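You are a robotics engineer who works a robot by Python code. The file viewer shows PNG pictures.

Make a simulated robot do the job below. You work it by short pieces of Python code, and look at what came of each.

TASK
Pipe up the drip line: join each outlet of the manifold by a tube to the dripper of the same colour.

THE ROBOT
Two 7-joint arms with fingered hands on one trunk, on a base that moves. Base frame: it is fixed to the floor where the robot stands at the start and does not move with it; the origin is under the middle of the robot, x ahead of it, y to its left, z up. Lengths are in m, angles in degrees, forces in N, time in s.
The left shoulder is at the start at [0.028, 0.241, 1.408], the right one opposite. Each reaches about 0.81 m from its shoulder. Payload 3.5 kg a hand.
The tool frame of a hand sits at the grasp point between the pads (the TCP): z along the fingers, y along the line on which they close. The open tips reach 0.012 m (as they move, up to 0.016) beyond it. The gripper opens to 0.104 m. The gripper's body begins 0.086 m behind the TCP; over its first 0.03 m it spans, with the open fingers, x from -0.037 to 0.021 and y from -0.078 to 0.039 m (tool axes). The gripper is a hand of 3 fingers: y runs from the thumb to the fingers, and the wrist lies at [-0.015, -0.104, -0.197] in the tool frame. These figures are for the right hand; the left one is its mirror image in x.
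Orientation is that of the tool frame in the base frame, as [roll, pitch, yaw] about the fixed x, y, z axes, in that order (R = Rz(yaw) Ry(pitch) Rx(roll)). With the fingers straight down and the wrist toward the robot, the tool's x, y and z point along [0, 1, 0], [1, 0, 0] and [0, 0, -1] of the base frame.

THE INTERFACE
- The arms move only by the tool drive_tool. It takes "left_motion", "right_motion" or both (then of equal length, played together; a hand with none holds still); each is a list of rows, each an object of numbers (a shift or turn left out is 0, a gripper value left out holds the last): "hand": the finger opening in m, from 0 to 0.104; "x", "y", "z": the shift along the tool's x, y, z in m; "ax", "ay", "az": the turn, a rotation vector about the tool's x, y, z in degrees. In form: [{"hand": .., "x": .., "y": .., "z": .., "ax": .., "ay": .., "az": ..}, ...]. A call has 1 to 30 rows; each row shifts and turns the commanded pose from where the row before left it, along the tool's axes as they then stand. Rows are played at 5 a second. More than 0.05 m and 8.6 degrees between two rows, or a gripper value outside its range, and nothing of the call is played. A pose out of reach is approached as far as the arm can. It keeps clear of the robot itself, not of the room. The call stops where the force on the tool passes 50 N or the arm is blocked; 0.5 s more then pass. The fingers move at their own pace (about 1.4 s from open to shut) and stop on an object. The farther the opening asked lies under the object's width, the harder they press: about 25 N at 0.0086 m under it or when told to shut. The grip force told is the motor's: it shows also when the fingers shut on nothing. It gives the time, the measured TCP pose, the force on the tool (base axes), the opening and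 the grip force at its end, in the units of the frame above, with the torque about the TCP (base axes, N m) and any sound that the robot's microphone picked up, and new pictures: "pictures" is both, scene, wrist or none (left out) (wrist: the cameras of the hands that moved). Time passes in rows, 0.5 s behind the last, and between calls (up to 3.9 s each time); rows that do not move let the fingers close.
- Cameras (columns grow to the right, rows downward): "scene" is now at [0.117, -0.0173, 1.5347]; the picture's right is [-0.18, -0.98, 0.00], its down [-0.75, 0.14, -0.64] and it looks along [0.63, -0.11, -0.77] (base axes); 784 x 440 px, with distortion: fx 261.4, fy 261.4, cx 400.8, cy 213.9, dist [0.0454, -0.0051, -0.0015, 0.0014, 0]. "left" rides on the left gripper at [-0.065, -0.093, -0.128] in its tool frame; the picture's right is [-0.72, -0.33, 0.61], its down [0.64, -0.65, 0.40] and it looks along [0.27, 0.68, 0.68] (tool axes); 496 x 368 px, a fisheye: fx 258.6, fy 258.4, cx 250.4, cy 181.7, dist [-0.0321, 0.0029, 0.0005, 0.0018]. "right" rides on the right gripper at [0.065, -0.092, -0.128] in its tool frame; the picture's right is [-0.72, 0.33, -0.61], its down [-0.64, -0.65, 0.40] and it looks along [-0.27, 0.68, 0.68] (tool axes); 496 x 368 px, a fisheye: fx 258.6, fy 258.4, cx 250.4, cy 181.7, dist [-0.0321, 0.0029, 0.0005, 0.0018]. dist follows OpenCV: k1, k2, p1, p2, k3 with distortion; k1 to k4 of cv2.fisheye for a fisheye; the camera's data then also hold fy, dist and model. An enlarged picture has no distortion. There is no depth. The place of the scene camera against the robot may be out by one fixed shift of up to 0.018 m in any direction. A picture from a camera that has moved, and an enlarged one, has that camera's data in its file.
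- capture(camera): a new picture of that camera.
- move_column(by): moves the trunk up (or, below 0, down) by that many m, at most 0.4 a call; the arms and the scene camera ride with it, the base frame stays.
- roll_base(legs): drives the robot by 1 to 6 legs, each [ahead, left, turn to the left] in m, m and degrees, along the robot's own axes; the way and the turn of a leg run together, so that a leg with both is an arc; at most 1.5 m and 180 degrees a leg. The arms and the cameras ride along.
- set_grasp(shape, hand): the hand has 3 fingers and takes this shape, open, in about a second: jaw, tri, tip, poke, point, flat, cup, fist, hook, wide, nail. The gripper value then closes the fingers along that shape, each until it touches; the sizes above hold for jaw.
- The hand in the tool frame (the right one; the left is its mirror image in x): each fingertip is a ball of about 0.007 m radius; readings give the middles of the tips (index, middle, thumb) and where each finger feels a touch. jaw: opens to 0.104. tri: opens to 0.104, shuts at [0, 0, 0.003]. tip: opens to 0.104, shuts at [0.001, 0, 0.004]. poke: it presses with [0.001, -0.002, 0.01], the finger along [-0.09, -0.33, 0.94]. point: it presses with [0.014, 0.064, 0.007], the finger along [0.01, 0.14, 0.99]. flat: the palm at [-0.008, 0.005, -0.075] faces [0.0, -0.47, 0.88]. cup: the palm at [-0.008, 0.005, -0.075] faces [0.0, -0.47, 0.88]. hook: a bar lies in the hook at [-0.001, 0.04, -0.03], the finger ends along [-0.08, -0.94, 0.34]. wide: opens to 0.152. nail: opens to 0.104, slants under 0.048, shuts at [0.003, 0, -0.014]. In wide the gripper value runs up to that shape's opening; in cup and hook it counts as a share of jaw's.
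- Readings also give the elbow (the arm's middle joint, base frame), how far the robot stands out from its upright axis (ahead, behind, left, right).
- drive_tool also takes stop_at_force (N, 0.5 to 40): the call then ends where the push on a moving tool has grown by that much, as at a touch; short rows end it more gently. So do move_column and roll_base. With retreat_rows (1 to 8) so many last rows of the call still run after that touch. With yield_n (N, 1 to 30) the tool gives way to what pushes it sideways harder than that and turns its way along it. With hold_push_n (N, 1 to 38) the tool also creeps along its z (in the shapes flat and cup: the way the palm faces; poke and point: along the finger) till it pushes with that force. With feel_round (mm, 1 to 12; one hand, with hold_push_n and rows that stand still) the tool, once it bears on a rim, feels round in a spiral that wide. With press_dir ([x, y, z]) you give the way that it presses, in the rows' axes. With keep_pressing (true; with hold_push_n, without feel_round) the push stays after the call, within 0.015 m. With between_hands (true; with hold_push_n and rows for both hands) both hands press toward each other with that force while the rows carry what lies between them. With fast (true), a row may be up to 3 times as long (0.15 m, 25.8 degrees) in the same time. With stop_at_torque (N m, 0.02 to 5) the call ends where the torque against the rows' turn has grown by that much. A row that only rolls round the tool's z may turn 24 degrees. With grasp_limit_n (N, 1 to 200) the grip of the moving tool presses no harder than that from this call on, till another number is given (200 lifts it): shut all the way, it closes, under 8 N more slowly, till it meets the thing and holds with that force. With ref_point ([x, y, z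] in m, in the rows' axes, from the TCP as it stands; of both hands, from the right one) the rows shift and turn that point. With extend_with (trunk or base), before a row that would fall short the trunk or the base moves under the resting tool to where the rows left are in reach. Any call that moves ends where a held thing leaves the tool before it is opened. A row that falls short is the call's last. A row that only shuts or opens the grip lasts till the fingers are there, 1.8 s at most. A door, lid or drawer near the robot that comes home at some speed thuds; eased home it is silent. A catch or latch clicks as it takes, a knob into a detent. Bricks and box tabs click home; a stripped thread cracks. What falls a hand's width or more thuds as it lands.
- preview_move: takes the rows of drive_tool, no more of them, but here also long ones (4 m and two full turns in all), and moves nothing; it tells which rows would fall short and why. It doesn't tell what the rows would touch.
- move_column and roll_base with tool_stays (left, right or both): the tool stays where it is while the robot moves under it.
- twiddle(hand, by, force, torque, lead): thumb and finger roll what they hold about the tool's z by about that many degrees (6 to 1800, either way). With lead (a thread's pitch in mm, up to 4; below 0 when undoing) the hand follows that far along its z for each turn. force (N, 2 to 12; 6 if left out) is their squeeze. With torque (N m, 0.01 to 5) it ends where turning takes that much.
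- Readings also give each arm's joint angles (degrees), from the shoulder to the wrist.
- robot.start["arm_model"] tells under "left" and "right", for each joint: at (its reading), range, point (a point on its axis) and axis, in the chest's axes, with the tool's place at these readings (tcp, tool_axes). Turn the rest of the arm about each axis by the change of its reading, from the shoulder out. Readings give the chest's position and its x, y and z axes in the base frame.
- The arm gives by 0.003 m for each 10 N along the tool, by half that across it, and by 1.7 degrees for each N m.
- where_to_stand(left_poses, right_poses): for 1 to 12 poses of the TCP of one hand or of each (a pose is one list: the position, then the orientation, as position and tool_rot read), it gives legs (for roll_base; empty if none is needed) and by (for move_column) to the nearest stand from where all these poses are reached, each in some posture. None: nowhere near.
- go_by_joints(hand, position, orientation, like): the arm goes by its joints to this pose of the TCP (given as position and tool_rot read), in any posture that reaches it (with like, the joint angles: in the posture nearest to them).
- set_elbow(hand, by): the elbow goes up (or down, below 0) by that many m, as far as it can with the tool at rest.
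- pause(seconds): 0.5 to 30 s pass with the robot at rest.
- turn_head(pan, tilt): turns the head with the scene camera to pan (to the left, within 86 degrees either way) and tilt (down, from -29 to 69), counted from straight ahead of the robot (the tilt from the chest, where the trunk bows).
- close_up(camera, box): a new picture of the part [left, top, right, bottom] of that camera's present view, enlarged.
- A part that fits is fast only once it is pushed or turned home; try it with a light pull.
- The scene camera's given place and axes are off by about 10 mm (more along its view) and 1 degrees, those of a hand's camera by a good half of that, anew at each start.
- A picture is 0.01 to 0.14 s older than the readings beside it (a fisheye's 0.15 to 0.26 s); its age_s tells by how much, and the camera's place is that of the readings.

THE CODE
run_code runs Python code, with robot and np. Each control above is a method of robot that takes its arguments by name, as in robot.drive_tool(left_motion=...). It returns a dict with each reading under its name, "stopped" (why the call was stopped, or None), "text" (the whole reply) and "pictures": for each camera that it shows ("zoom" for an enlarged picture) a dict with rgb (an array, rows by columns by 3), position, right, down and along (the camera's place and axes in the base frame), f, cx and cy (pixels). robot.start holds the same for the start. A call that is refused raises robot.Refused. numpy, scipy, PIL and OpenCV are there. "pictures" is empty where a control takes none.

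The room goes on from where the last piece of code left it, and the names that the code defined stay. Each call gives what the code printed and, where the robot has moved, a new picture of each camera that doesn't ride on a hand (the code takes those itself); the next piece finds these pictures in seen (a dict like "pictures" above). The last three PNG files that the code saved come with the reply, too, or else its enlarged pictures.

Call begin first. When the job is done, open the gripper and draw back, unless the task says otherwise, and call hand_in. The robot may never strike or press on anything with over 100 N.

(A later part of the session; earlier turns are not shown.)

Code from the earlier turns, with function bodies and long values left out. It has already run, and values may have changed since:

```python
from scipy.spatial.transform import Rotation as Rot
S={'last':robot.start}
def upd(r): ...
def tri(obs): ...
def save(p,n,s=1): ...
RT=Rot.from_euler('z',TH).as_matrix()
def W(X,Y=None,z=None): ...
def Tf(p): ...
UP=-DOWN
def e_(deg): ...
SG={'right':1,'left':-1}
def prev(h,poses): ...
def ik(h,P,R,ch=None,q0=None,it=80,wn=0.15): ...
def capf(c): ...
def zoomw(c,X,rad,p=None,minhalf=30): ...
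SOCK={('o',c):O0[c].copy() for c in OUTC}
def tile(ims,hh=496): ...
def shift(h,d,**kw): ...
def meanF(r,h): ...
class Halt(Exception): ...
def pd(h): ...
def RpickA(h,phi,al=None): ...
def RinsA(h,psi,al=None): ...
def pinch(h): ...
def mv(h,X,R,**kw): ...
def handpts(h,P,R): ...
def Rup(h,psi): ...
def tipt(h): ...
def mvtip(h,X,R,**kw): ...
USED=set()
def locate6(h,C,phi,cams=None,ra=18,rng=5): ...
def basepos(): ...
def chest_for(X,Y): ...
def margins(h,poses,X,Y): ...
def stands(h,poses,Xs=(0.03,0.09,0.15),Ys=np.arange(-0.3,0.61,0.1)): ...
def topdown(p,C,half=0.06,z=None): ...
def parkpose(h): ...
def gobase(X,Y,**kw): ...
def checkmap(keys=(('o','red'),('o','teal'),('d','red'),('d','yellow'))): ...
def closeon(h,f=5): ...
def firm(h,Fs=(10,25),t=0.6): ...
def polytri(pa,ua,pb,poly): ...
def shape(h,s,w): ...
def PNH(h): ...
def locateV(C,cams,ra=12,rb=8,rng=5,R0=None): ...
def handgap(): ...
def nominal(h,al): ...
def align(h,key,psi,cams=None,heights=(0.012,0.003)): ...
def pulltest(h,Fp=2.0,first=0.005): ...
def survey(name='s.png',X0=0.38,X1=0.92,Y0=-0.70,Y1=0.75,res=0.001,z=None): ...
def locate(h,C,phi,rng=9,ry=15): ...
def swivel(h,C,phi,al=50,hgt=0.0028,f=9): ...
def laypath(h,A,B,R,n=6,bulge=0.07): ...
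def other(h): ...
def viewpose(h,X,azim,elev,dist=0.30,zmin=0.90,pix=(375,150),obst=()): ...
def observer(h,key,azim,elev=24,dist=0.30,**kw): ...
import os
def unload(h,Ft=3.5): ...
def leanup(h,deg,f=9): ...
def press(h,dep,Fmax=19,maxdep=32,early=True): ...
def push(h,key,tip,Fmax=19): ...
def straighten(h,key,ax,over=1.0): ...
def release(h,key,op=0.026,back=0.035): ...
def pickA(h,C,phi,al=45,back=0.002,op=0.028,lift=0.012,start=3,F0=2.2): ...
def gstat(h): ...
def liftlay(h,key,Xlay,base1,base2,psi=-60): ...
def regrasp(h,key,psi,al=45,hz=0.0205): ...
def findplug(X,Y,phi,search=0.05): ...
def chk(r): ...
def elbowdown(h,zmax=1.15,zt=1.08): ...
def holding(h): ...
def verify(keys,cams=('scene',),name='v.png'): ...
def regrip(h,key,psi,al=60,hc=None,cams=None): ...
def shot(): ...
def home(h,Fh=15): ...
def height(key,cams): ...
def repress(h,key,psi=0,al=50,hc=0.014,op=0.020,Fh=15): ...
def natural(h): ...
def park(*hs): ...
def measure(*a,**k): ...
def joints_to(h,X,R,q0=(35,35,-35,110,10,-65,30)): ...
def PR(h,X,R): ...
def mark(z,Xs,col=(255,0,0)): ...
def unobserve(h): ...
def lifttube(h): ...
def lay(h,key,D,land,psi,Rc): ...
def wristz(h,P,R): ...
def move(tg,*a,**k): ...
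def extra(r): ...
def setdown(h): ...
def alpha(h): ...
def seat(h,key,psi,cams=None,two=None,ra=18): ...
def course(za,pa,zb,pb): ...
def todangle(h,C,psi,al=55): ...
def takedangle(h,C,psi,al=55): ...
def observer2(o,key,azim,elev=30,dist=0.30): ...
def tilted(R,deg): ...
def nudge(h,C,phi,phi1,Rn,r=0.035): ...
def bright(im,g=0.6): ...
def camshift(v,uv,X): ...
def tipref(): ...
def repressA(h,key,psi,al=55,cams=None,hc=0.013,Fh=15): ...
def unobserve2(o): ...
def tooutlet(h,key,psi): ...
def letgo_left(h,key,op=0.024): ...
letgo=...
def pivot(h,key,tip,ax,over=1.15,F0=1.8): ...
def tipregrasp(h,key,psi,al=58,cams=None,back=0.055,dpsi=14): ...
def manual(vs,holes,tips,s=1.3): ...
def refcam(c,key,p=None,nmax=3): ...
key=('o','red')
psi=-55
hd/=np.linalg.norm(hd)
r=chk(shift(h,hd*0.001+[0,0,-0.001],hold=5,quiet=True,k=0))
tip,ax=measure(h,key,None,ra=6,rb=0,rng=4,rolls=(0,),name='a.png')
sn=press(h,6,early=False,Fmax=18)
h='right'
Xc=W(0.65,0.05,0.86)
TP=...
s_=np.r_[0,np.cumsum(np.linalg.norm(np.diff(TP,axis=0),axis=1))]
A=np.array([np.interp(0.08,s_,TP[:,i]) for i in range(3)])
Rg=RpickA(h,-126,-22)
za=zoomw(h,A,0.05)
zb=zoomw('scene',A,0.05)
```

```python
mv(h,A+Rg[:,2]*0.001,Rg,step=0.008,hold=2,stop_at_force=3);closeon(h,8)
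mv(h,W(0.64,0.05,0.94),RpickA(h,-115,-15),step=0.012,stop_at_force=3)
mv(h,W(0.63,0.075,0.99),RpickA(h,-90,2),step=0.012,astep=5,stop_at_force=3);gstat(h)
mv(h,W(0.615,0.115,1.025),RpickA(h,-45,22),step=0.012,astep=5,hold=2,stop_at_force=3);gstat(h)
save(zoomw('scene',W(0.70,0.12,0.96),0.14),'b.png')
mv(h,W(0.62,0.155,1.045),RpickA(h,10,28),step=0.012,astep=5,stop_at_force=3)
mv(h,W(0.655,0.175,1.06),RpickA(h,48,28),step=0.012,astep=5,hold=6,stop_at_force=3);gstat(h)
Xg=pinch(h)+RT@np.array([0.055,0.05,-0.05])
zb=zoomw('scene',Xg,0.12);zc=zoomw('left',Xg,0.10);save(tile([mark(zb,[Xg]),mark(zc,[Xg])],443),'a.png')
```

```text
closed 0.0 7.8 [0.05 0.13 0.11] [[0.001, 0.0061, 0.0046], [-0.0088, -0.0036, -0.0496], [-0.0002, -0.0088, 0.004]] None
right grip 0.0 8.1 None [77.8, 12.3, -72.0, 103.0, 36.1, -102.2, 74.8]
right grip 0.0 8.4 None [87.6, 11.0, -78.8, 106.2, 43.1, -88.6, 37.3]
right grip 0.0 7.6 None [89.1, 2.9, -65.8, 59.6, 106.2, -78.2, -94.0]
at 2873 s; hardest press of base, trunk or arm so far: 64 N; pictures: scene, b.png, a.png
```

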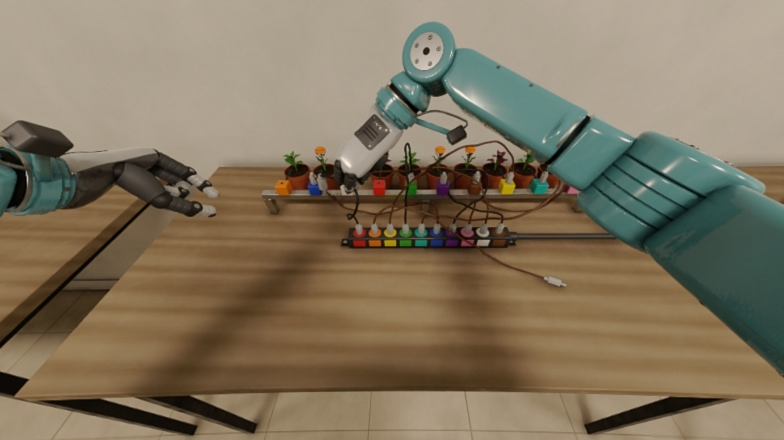

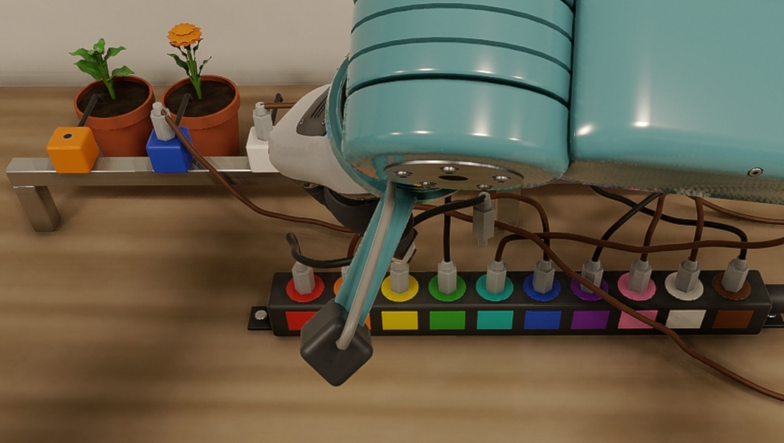

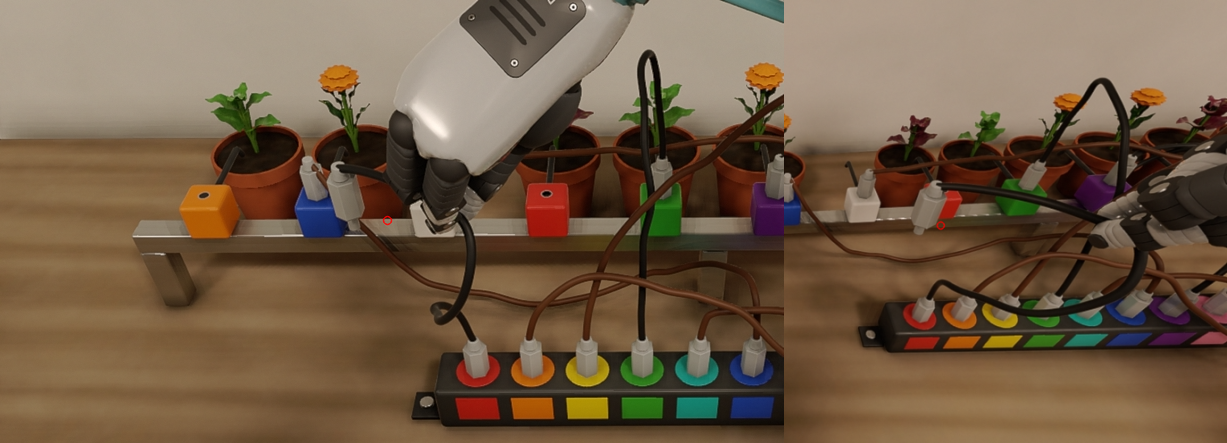

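```python
C,e=tri([(zb,(346,198)),(zc,((928-784)*496/443,208*496/443))]);print(Tf(C),e)
h='left';C,Rp=todangle(h,C,-65)
```

```text
[0.7043 0.2429 1.0324] [np.float64(0.0008277515381093836), np.float64(0.0008277515381092865)]
handfit [ -0.6  -0.2 -28.4] scores [70. 76.] alts [(146, [-0.0, -0.0, 31.0]), (146, [0.0, 0.0, -27.0]), (84, [1.0, -0.0, 9.0])] ray miss mm [0.2 0.2]
plug [0.705  0.2431 1.0331] tilt [ 0.6 -0.2] vertex azimuth 58.4
by joints [42.4, 68.0, -23.6, 122.3, 58.0, -67.4, 79.3] elbow z 1.1242
left grip 0.0312 0.2 None [53.1, 47.8, -35.0, 117.6, 42.8, -78.2, 83.7]
handfit [ -0.4  -0.1 -27.5] scores [65. 21. 64.] alts [(149, [-1.0, -0.0, 33.0]), (149, [-0.0, -0.0, -28.0]), (149, [-0.0, -0.0, -28.0])] ray miss mm [0.5 0.4 0.7]
plug [0.7031 0.2428 1.0338] tilt [ 0.4 -0.1] vertex azimuth 57.5
handfit [ -0.1   0.2 -27.3] scores [68. 17. 69.] alts [(154, [-0.0, 0.0, -28.0]), (154, [-0.0, 0.0, 32.0]), (153, [-0.0, 0.0, -28.0])] ray miss mm [0.3 1.3 1.1]
plug [0.7031 0.2421 1.0345] tilt [0.1 0.2] vertex azimuth 57.3
at 2881 s; hardest press of base, trunk or arm so far: 64 N; pictures: scene, a.png, b.png
```

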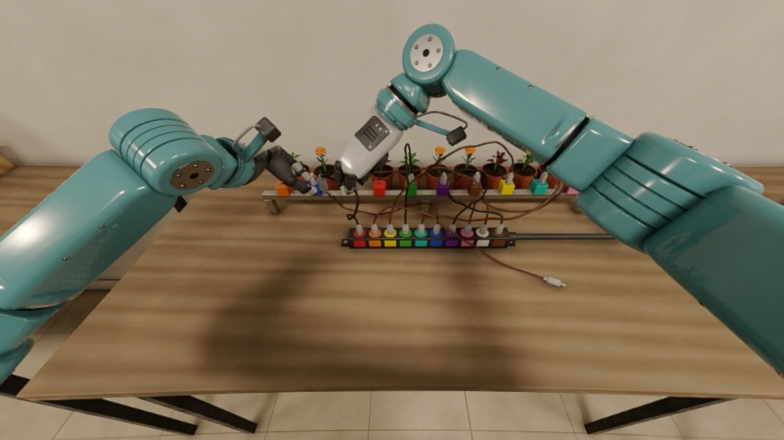

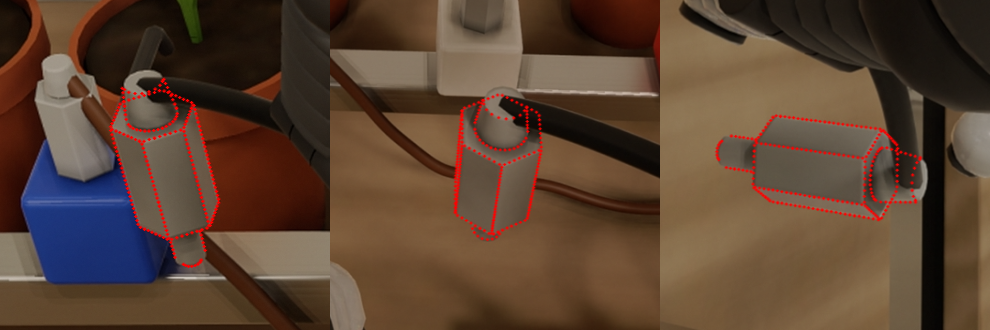

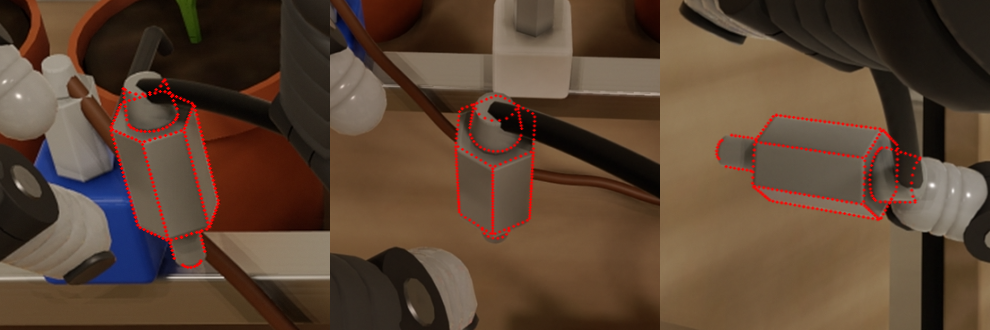

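```python
import inspect
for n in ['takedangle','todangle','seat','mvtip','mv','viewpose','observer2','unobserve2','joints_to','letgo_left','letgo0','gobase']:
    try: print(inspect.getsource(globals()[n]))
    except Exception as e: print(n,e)
```

```text
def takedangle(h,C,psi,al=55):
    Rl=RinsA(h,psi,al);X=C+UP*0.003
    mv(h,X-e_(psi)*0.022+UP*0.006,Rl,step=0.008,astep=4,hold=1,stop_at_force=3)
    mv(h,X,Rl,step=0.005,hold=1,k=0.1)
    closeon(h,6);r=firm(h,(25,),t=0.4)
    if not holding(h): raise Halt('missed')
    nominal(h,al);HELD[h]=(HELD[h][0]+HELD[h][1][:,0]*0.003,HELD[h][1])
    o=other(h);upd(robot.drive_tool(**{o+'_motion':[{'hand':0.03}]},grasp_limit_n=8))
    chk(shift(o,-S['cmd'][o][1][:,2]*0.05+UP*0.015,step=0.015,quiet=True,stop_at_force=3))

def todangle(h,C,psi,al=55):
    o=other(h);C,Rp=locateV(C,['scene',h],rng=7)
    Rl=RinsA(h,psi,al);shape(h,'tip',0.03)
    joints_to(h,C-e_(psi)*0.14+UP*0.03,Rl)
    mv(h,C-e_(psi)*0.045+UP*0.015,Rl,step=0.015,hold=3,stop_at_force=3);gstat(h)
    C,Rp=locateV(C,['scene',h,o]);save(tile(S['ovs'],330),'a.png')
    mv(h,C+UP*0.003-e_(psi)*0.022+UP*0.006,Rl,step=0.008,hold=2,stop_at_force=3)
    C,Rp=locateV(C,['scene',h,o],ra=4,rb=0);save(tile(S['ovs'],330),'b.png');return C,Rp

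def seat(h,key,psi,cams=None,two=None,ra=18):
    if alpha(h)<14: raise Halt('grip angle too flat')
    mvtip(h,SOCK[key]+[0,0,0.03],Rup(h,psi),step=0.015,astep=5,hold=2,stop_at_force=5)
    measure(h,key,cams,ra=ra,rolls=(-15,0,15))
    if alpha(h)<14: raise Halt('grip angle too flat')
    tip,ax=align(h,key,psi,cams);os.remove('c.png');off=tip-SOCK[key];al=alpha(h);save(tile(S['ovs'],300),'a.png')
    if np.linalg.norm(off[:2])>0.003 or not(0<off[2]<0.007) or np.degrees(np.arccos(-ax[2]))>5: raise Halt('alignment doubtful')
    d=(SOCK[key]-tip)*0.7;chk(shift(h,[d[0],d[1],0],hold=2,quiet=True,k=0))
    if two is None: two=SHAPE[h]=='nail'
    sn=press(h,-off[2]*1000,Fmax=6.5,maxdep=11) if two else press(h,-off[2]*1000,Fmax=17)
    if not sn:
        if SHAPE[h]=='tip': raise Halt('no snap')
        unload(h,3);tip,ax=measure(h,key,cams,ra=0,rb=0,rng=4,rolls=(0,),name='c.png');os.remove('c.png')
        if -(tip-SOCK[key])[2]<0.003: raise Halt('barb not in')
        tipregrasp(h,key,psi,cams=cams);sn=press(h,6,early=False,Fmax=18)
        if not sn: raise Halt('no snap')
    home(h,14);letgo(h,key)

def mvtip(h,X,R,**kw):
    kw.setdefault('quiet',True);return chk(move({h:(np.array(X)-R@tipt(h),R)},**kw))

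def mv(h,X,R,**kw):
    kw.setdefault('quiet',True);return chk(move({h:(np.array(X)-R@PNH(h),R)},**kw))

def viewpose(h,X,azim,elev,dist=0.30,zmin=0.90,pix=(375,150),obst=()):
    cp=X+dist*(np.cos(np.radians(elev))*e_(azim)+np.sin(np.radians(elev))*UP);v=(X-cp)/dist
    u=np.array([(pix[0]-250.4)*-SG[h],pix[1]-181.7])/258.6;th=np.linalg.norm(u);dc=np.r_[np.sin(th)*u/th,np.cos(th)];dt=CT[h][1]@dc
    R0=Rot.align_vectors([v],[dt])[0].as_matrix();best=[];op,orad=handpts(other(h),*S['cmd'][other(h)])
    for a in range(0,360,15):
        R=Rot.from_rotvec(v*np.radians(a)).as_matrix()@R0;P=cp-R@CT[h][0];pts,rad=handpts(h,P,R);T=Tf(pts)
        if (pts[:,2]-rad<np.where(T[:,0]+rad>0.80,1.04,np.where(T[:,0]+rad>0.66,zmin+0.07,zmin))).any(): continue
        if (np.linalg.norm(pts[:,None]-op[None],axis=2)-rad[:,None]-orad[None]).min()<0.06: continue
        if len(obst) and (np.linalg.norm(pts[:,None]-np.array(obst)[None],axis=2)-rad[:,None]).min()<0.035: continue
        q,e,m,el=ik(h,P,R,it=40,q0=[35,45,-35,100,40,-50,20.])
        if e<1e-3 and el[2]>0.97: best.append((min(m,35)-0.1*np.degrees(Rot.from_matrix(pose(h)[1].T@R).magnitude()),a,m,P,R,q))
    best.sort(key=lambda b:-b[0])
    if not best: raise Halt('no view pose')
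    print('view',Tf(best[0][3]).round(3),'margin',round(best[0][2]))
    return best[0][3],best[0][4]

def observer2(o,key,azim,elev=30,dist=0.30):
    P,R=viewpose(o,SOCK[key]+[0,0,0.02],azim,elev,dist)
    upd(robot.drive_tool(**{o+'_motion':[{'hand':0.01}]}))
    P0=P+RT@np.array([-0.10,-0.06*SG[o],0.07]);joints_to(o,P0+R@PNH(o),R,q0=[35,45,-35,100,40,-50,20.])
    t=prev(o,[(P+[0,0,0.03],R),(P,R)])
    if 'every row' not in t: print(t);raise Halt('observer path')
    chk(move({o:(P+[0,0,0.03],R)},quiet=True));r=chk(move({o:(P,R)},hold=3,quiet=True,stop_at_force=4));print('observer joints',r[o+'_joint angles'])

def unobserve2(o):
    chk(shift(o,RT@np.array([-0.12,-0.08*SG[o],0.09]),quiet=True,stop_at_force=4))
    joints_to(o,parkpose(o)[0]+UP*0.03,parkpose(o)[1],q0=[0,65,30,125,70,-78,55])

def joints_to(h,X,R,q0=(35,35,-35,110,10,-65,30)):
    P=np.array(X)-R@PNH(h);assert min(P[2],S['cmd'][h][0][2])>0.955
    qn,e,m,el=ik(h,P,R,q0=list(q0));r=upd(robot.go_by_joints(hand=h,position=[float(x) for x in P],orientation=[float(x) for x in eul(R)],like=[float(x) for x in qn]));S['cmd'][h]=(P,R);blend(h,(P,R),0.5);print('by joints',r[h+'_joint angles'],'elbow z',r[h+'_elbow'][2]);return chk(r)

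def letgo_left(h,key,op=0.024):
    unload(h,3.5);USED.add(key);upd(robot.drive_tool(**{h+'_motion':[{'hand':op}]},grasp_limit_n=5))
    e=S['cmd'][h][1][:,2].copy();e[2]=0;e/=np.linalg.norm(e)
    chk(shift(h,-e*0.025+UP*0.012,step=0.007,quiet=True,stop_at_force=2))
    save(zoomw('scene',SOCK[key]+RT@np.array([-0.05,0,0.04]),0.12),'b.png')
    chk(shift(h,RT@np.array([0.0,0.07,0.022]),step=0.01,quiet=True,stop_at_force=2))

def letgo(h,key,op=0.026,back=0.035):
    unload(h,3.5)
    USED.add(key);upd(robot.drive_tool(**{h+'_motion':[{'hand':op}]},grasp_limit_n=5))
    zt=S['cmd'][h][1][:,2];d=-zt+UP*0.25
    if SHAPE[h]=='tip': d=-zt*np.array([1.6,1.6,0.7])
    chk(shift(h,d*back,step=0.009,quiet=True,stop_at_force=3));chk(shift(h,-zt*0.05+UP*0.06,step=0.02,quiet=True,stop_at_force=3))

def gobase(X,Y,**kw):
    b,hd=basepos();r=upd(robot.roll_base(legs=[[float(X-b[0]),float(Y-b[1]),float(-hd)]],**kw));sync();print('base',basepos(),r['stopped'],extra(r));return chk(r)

at 2881 s; hardest press of base, trunk or arm so far: 64 N; pictures: none, as the robot has not moved
```

```python
print(h,Tf(C))
takedangle('left',C,-63)
gstat('left')
save(tile([zoomw('scene',C,0.25),zoomw('left',C,0.10),zoomw('right',C,0.15)],400),'a.png')
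```

```text
left [0.7031 0.2421 1.0345]
closed 0.0116 6.5 [ 0.01  0.06 -0.2 ] [[-0.0008, 0.0103, 0.0049], [0.0092, -0.0034, -0.0538], [0.0, -0.0149, 0.0021]] [[-0.0011, 0.0044, 0.0023], None, [0.0001, -0.008, 0.003]]
  firm 25 0.0093 24.7 [[-0.0015, 0.006, 0.0035], None, [0.0001, -0.0077, 0.0024]]
left grip 0.0071 24.8 [[-0.0013, 0.0064, 0.004], None, [-0.0001, -0.008, 0.0031]] [56.5, 39.5, -40.8, 114.5, 34.5, -81.6, 88.2]
Traceback (most recent call last):
  File "code217", line 4, in <module>
    save(tile([zoomw('scene',C,0.25),zoomw('left',C,0.10),zoomw('right',C,0.15)],400),'a.png')
         ~~~~^^^^^^^^^^^^^^^^^^^^^^^^^^^^^^^^^^^^^^^^^^^^^^^^^^^^^^^^^^^^^^^^^^^^^^^^
  File "code18", line 64, in tile
    return np.hstack([cv2.resize(i,(int(i.shape[1]*hh/i.shape[0]),hh),interpolation=cv2.INTER_AREA if i.shape[0]>hh else cv2.INTER_CUBIC) for i in ims])
                                        ^^^^^^^
AttributeError: 'dict' object has no attribute 'shape'
at 2890 s; hardest press of base, trunk or arm so far: 64 N; pictures: scene, 4475_zoom.png, 4477_zoom.png, 4479_zoom.png
```

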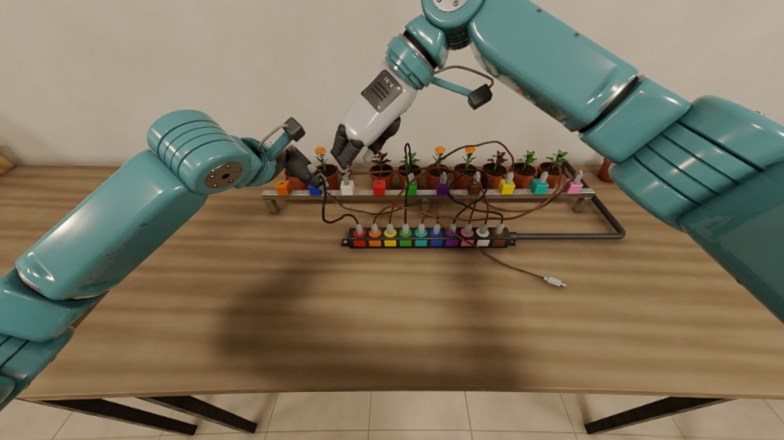

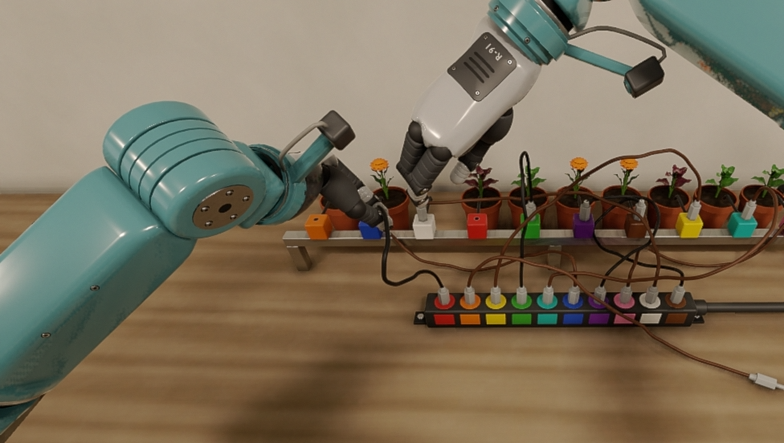

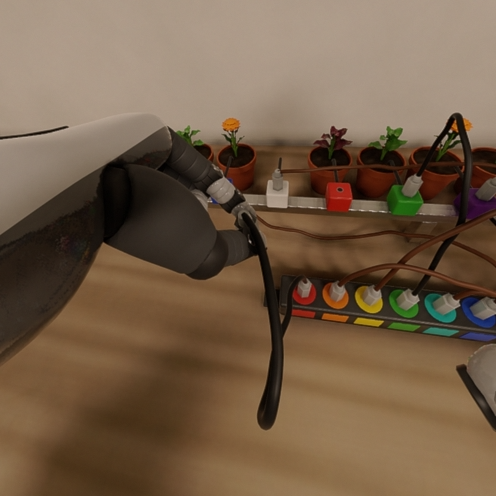

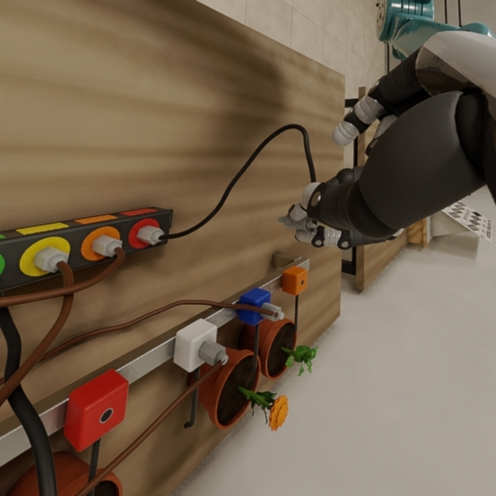

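```python
mv('right',W(0.58,0.05,1.17),RpickA('right',-20,20),step=0.02,stop_at_force=4)
gobase(0.145,0.0,tool_stays='left')
gstat('left')
key=('d','red');h='left'
for psi in (-30,-40,-50,-60):
    R=Rup(h,psi);P=SOCK[key]+[0,0,0.01]-R@tipt(h)
    q,e,m,el=ik(h,P,R);print(psi,np.round(q),round(e,4),round(m),el.round(2))
```

```text
base (array([0.144 , 0.0014]), -0.10000000000000053) None ['left_touch: [[-0.0005, 0.0055, 0.0041], -, [0.0001, -0.0079, 0.0032]]']
left grip 0.0071 25.0 [[-0.0005, 0.0055, 0.0041], None, [0.0001, -0.0079, 0.0032]] [48.4, 53.6, -32.2, 117.5, 44.1, -73.3, 82.8]
-30 [ 56.   6. -34.  75.  -8. -83. 100.] 0.0 29 [ 0.5  -0.02  1.03]
-40 [ 57.  13. -37.  78.   3. -77.  94.] 0.0 36 [0.51 0.01 1.04]
-50 [ 58.  18. -41.  78.  15. -70.  87.] 0.0 41 [0.51 0.04 1.05]
-60 [ 61.  23. -44.  76.  27. -62.  78.] 0.0 46 [0.51 0.06 1.06]
at 2899 s; hardest press of base, trunk or arm so far: 64 N; pictures: scene
```

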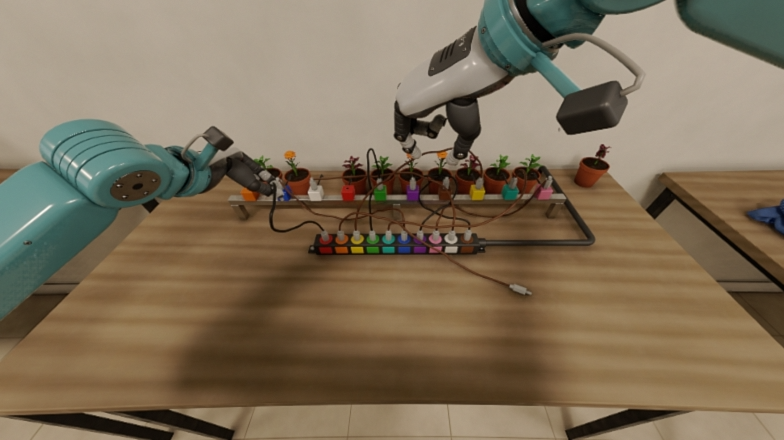

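```python
psi=-50
mvtip(h,W(0.79,0.18,1.01),Rup(h,-57),step=0.012,astep=4,stop_at_force=4)
mvtip(h,SOCK[key]+[0,0,0.045],Rup(h,psi),step=0.012,astep=4,hold=2,stop_at_force=4);gstat(h)
OB=[W(x,y,z) for x in (0.72,0.76,0.80,0.84) for y in np.arange(-0.2,0.13,0.04) for z in (0.95,1.0,1.05,1.10)]
for azim in (-120,-135,-150):
  for elev in (15,25):
    for dist in (0.34,0.44):
      try:
        P,R=viewpose('right',SOCK[key]+[0,0,0.02],azim,elev,dist,obst=OB);print('  ',azim,elev,dist)
      except Halt as e: print(azim,elev,dist,e)
v=[zoomw('scene',SOCK[key]+[0,0,0.03],0.16),zoomw('left',SOCK[key]+[0,0,0.03],0.10)]
```

```text
left grip 0.007 25.7 [[-0.0016, 0.0058, 0.0043], None, [-0.0001, -0.0076, 0.0035]] [63.6, 21.0, -44.7, 80.5, 19.9, -73.5, 89.7]
-120 15 0.34 no view pose
view [ 0.658 -0.062  1.084] margin 27
   -120 15 0.44
-120 25 0.34 no view pose
view [ 0.728 -0.059  1.148] margin 39
   -120 25 0.44
view [0.671 0.066 1.05 ] margin 31
   -135 15 0.34
view [ 0.664 -0.053  1.103] margin 14
   -135 15 0.44
view [0.67  0.084 1.059] margin 31
   -135 25 0.34
view [ 0.684 -0.028  1.148] margin 20
   -135 25 0.44
view [0.651 0.118 1.041] margin 33
   -150 15 0.34
view [ 0.639 -0.058  1.061] margin 7
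   -150 15 0.44
-150 25 0.34 no view pose
view [ 0.655 -0.008  1.139] margin 15
   -150 25 0.44
at 2907 s; hardest press of base, trunk or arm so far: 64 N; pictures: scene, 4487_zoom.png, 4489_zoom.png
```

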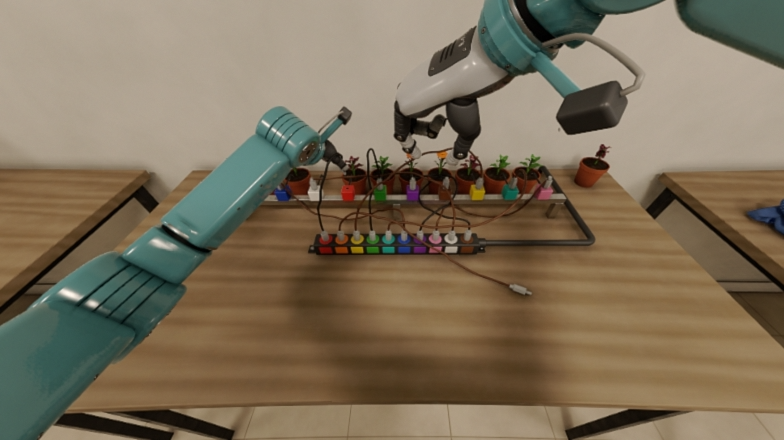

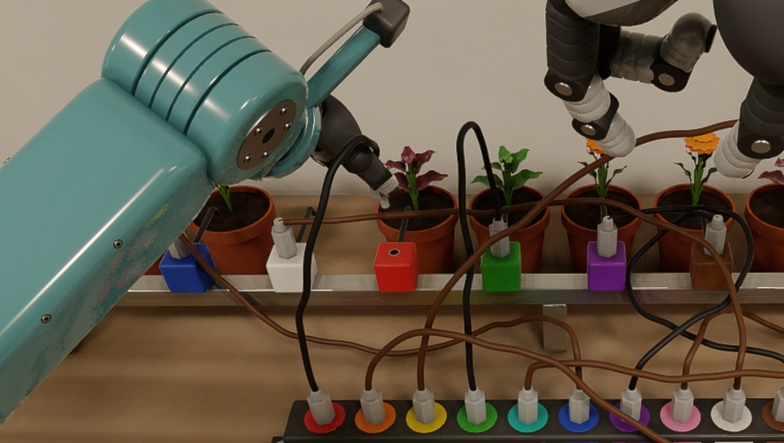

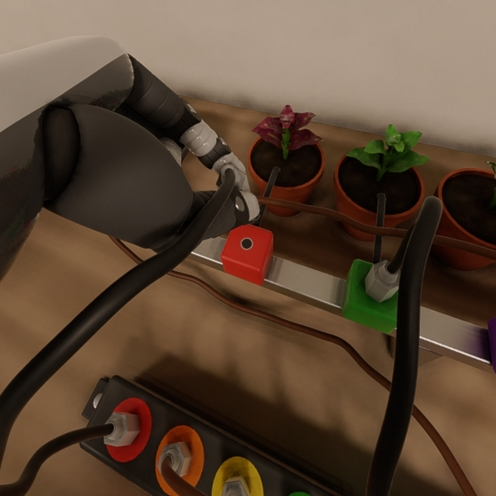

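```python
def observer3(o,key,azim,elev,dist,obst):
    P,R=viewpose(o,SOCK[key]+[0,0,0.02],azim,elev,dist,obst=obst)
    upd(robot.drive_tool(**{o+'_motion':[{'hand':0.01}]}))
    P0=P+RT@np.array([-0.10,-0.04*SG[o],0.06]);joints_to(o,P0+R@PNH(o),R,q0=[35,45,-35,100,40,-50,20.])
    t=prev(o,[(P,R)])
    if 'every row' not in t: print(t);raise Halt('observer path')
    r=chk(move({o:(P,R)},hold=3,quiet=True,stop_at_force=3));print('observer joints',r[o+'_joint angles'])
mv('right',W(0.52,-0.05,1.15),RpickA('right',-10,20),step=0.02,stop_at_force=4)
observer3('right',key,-122,15,0.42,OB)
mvtip(h,SOCK[key]+[0,0,0.03],Rup(h,psi),step=0.015,astep=5,hold=2,stop_at_force=5)
measure(h,key,['right','scene'],ra=8,rolls=(-15,0,15));print(alpha(h))
save(tile(S['ovs'],400),'a.png')
```

```text
view [ 0.662 -0.039  1.08 ] margin 27
by joints [97.1, 72.0, -100.9, 143.0, 33.0, -5.4, -76.1] elbow z 1.2072
observer joints [86.2, 53.0, -97.3, 117.7, 27.5, 1.3, -76.0]
[-4.5  1.2 12.5] scores [74. 34.]  in tool [ 2.9 -1.6  5.5] alpha 59.5 tilt deg [ 1.6 -4.2] tip-socket mm [-1.5 -0.3 30.6]
59.45069797846116
at 2921 s; hardest press of base, trunk or arm so far: 64 N; pictures: scene, a.png
```

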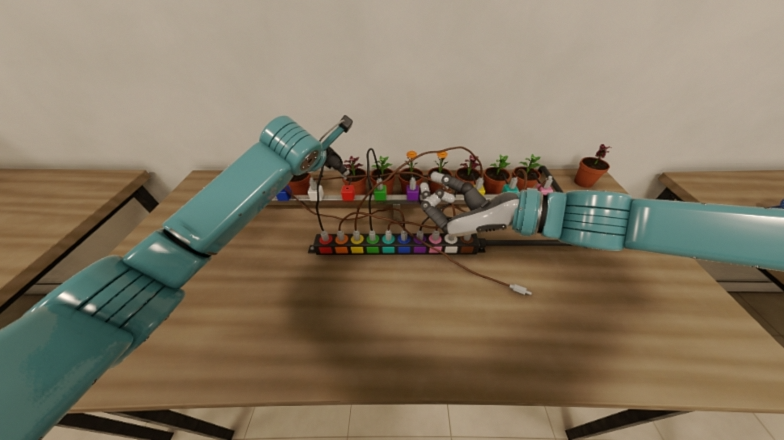

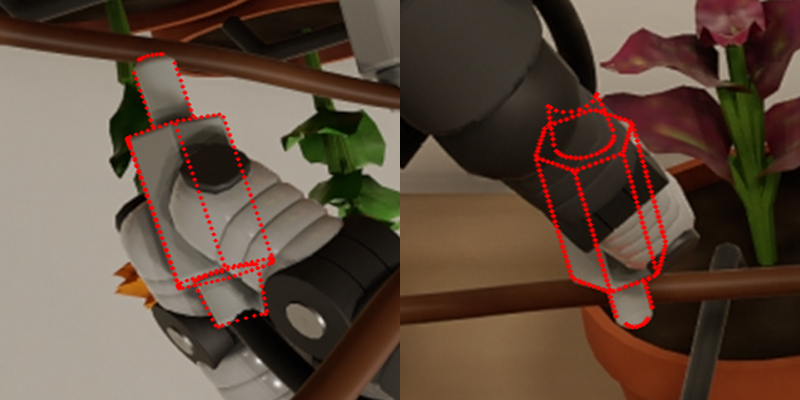

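```python
tip,ax=align(h,key,psi,['right','scene']);os.remove('c.png');off=tip-SOCK[key];print((off*1000).round(1),np.degrees(np.arccos(-ax[2])),alpha(h))
save(tile(S['ovs'],400),'a.png');gstat(h)
```

```text
[ 0.4 -0.  -1.3] scores [80. 33.]  in tool [ 4.1 -1.6  5. ] alpha 59.1 tilt deg [-0.   0.4] tip-socket mm [-0.3  0.3 13.7]
[2.  1.4 0.1] scores [82. 27.]  in tool [ 4.3 -2.8  4.2] alpha 58.5 tilt deg [1.5 2.4] tip-socket mm [ 0.3 -0.9  2.4]
[ 0.2 -1.   2.4] 2.8105006837568722 58.49756111802489
left grip 0.007 24.9 [[-0.0014, 0.0055, 0.0037], None, [0.0013, -0.0077, 0.0037]] [62.7, 19.7, -48.6, 75.8, 17.9, -70.0, 88.3]
at 2924 s; hardest press of base, trunk or arm so far: 64 N; pictures: scene, a.png
```

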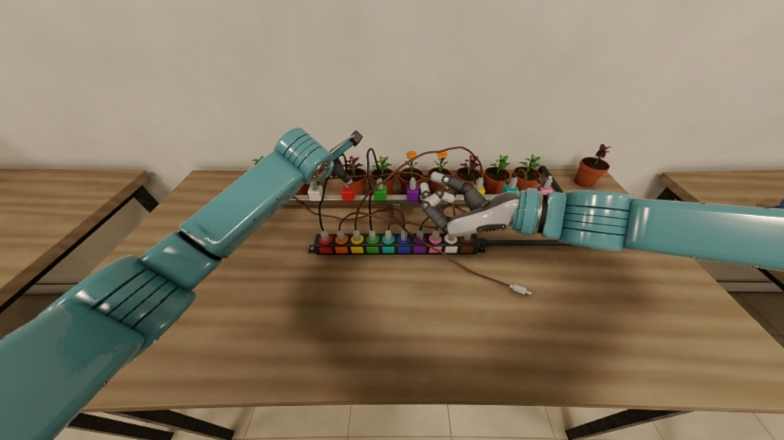

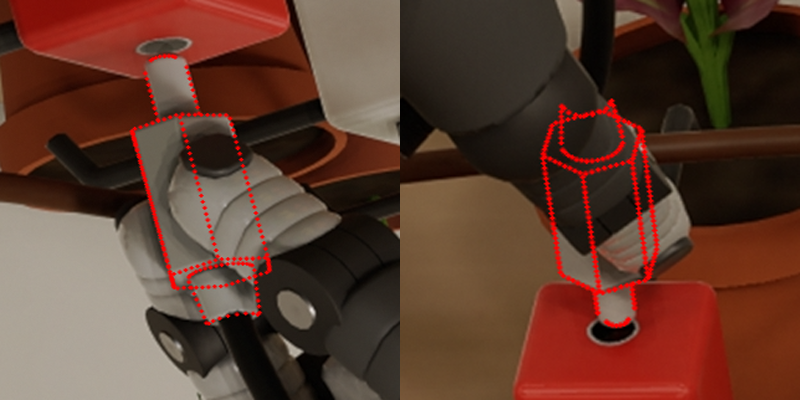

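```python
d=(SOCK[key]-tip)*0.7;chk(shift(h,[d[0],d[1],0],hold=2,quiet=True,k=0))
sn=press(h,-off[2]*1000,Fmax=17);print(sn)
if sn: home(h,14)
save(tile([zoomw('right',SOCK[key]+[0,0,0.015],0.04)['rgb'],zoomw('scene',SOCK[key]+[0,0,0.015],0.05)['rgb']],400),'a.png')
```

```text
-0:0.4(0,-0) 2:-0.2(0,-0) 4:1.6(0,-0) 6:3.2(0,-0) 8:3.8(0,-1) 10:4.7(0,-1) 12:7.1(0,-1) 13:7.5(1,-0) 15:8.9(0,-1) 16:8.6(-0,-1) SNAP grip 25.0
True
home at 14.98
at 2934 s; hardest press of base, trunk or arm so far: 64 N; pictures: scene, a.png
```

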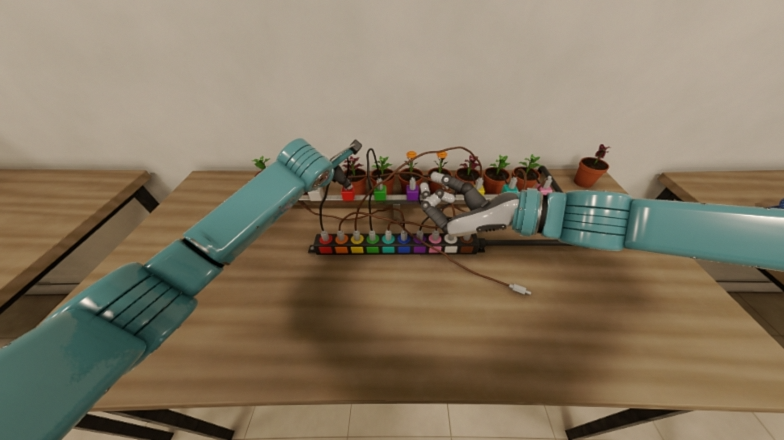

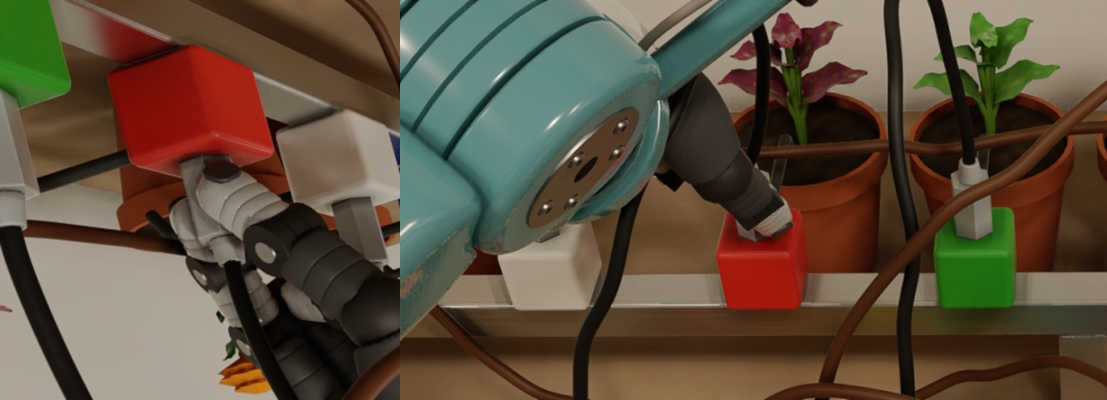

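```python
unload(h,3.5)
save(tile([zoomw('right',SOCK[key]+RT@np.array([-0.04,0.02,0.05]),0.13)['rgb'],capf('left')['rgb']],500),'a.png')
```

```text
unloaded [ 0.9654 -1.4427  2.23  ] [[-0.0014, 0.0059, 0.0039], None, [0.0002, -0.0078, 0.0035]]
at 2936 s; hardest press of base, trunk or arm so far: 64 N; pictures: scene, a.png
```

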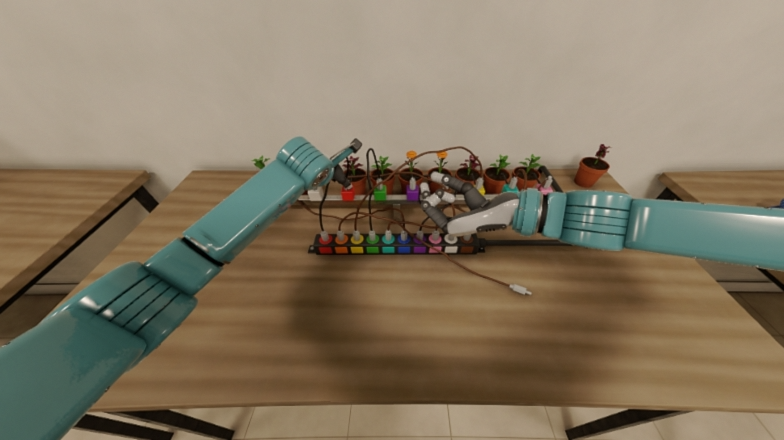

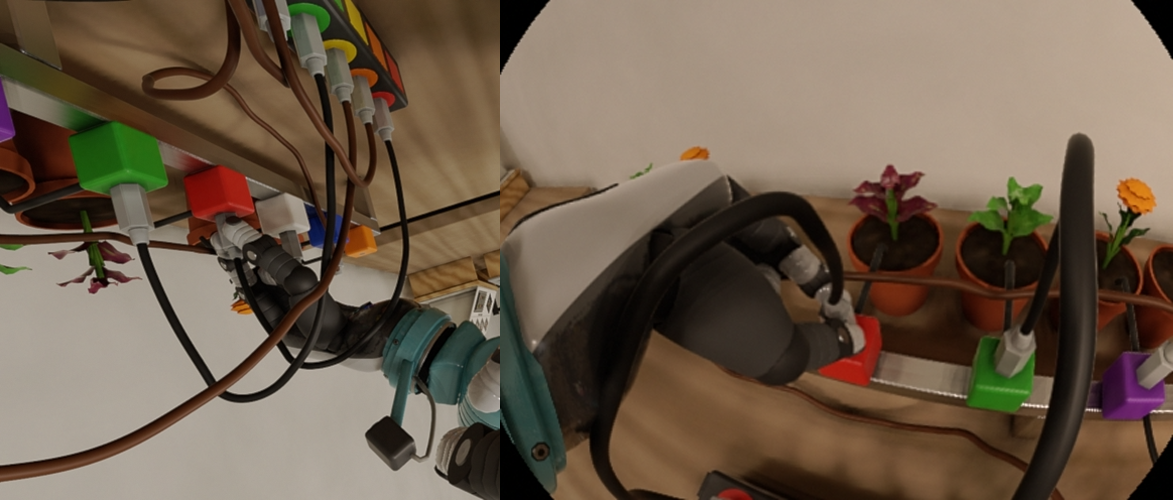

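```python
USED.add(key);upd(robot.drive_tool(left_motion=[{'hand':0.024}],grasp_limit_n=5))
chk(shift(h,-e_(psi)*0.025+UP*0.012,step=0.007,quiet=True,stop_at_force=2))
chk(shift(h,e_(112)*0.06+UP*0.022,step=0.01,quiet=True,stop_at_force=2))
save(tile([zoomw('right',SOCK[key]+RT@np.array([-0.04,0.02,0.05]),0.13)['rgb'],capf('left')['rgb']],500),'a.png')
```

```text
t=2940.9 stopped=stopped in row 4 (left hand): the force on the tool changed by as much as was asked; the commanded pose now lies on the row's line, as far along as the tool got
 left p=[0.8637, -0.1238, 0.958] rot=[178.5, 30.3, 121.6] F=[0.5, -0.9, -1.6] T=[0.06, 0.02, 0.04] w=0.0209 g=0.1 err [ 10.9 -37.7 -17.7] ["stopped in row 4 (left hand): the force on the tool changed by as much as was asked; the commanded pose now lies on the row's line, as far along as the tool got"]
Traceback (most recent call last):
  File "code224", line 3, in <module>
    chk(shift(h,e_(112)*0.06+UP*0.022,step=0.01,quiet=True,stop_at_force=2))
    ~~~^^^^^^^^^^^^^^^^^^^^^^^^^^^^^^^^^^^^^^^^^^^^^^^^^^^^^^^^^^^^^^^^^^^^^
  File "code77", line 3, in chk
    if r['stopped']: raise Halt(r['stopped'])
                     ^^^^^^^^^^^^^^^^^^^^^^^^
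Halt: stopped in row 4 (left hand): the force on the tool changed by as much as was asked; the commanded pose now lies on the row's line, as far along as the tool got
at 2941 s; hardest press of base, trunk or arm so far: 64 N; pictures: scene
```

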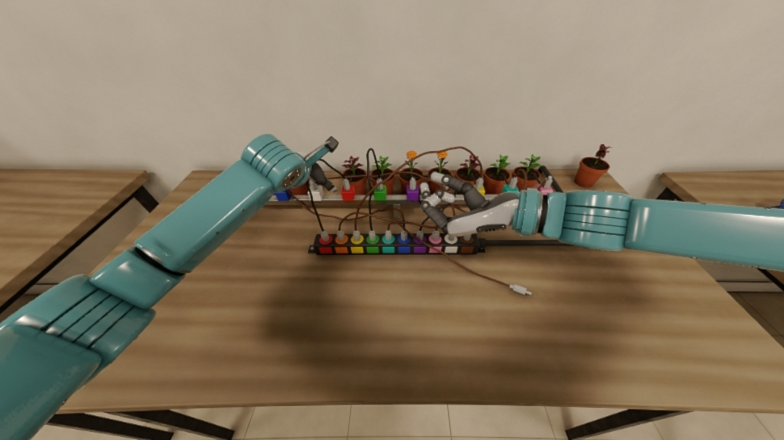

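```python
save(tile([zoomw('right',SOCK[key]+RT@np.array([-0.04,0.04,0.05]),0.13)['rgb'],capf('left')['rgb']],560),'a.png')
save(zoomw('scene',SOCK[key]+RT@np.array([-0.05,0.04,0.04]),0.11),'b.png')
```

```text
at 2941 s; hardest press of base, trunk or arm so far: 64 N; pictures: a.png, b.png
```

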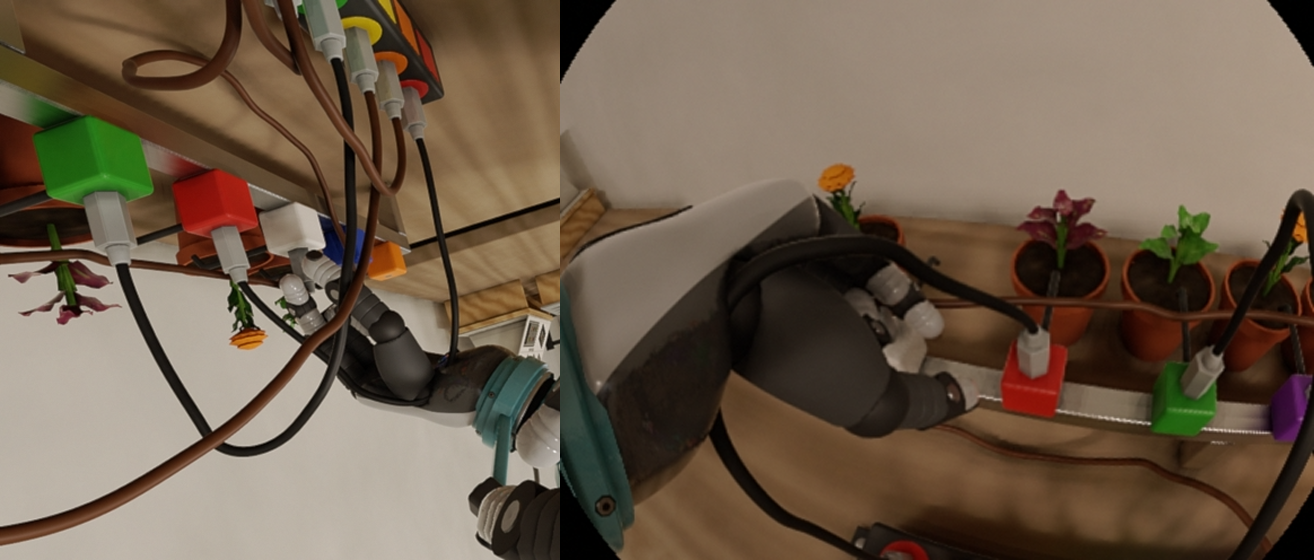

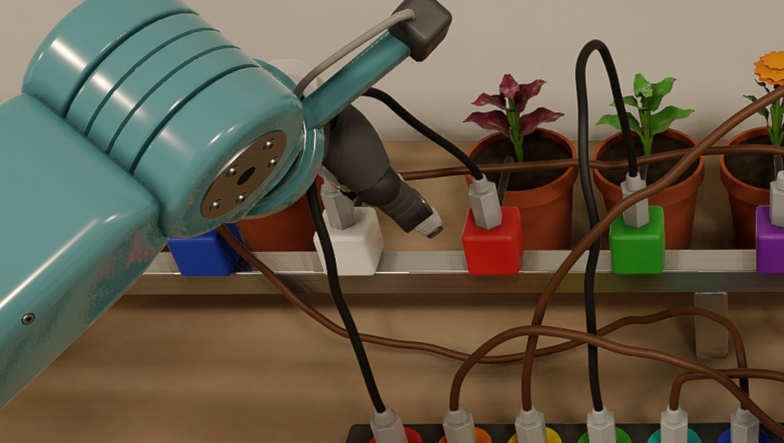

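```python
P,R=S['cmd'][h];print(Tf(P),Tf(P+R@PNH(h)))
chk(shift(h,-e_(112)*0.025-UP*0.012,step=0.008,quiet=True,hold=2,stop_at_force=3))
P,R=S['cmd'][h];print(Tf(P))
save(tile([zoomw('right',SOCK[key]+RT@np.array([-0.04,0.04,0.05]),0.13)['rgb'],capf('left')['rgb']],560),'a.png')
save(zoomw('scene',SOCK[key]+RT@np.array([-0.05,0.04,0.04]),0.11),'b.png')
pts,rad=handpts(h,P,R);print(np.c_[Tf(pts),rad].round(3))
```

```text
[0.8195 0.1861 0.958 ] [0.8199 0.1839 0.9556]
[0.829  0.1629 0.9465]
[[0.829 0.163 0.946 0.015]
 [0.846 0.189 0.964 0.012]
 [0.799 0.152 0.963 0.012]
 [0.797 0.201 1.022 0.04 ]
 [0.728 0.19  1.058 0.045]
 [0.675 0.185 1.106 0.05 ]
 [0.746 0.114 1.094 0.025]]
at 2943 s; hardest press of base, trunk or arm so far: 64 N; pictures: scene, a.png, b.png
```

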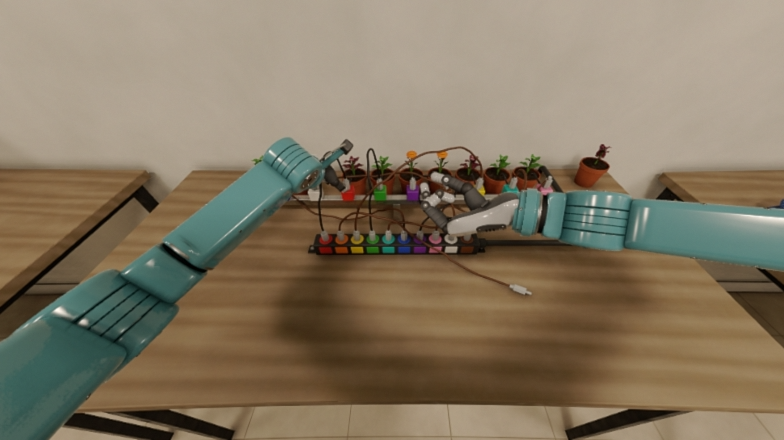

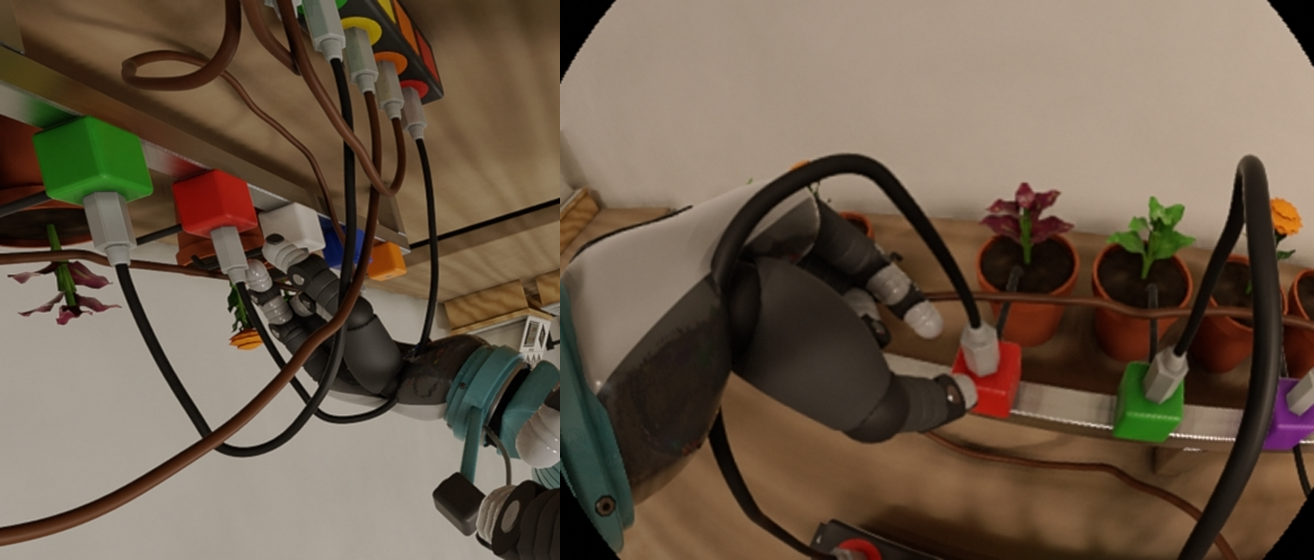

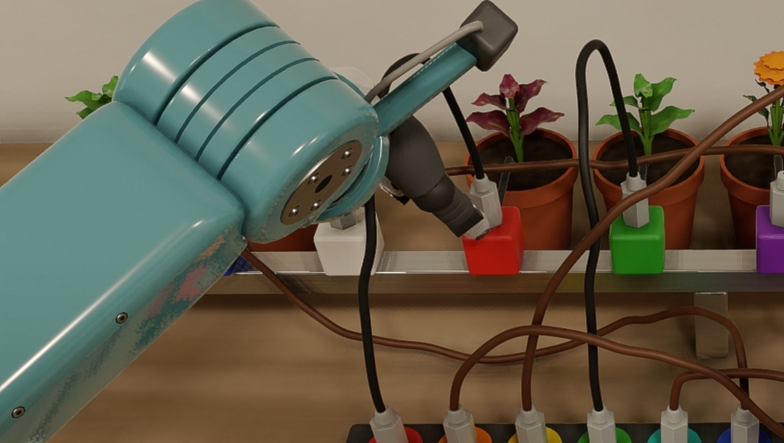

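```python
def look3():
    save(tile([zoomw('right',SOCK[key]+RT@np.array([-0.05,0.04,0.04]),0.13)['rgb'],capf('left')['rgb']],560),'a.png')
    save(zoomw('scene',SOCK[key]+RT@np.array([-0.05,0.04,0.04]),0.11),'b.png')
def Rz_(a): return Rot.from_rotvec([0,0,np.radians(a)]).as_matrix()
P,R=S['cmd'][h]
chk(move({h:(W(0.795,0.16,0.945),Rz_(-8)@R)},step=0.008,astep=3,quiet=True,stop_at_force=1.5))
r=chk(move({h:(W(0.79,0.162,0.915),Rz_(-15)@R)},step=0.008,astep=3,hold=2,quiet=True,stop_at_force=1.5));print(r['left_force'] if 'left_force' in r else [k for k in r if 'orce' in k])
look3()
```

```text
['left_wrist_force', 'left_mean force', 'left_grasp_force', 'right_wrist_force', 'right_mean force', 'right_grasp_force']
at 2946 s; hardest press of base, trunk or arm so far: 64 N; pictures: scene, a.png, b.png
```

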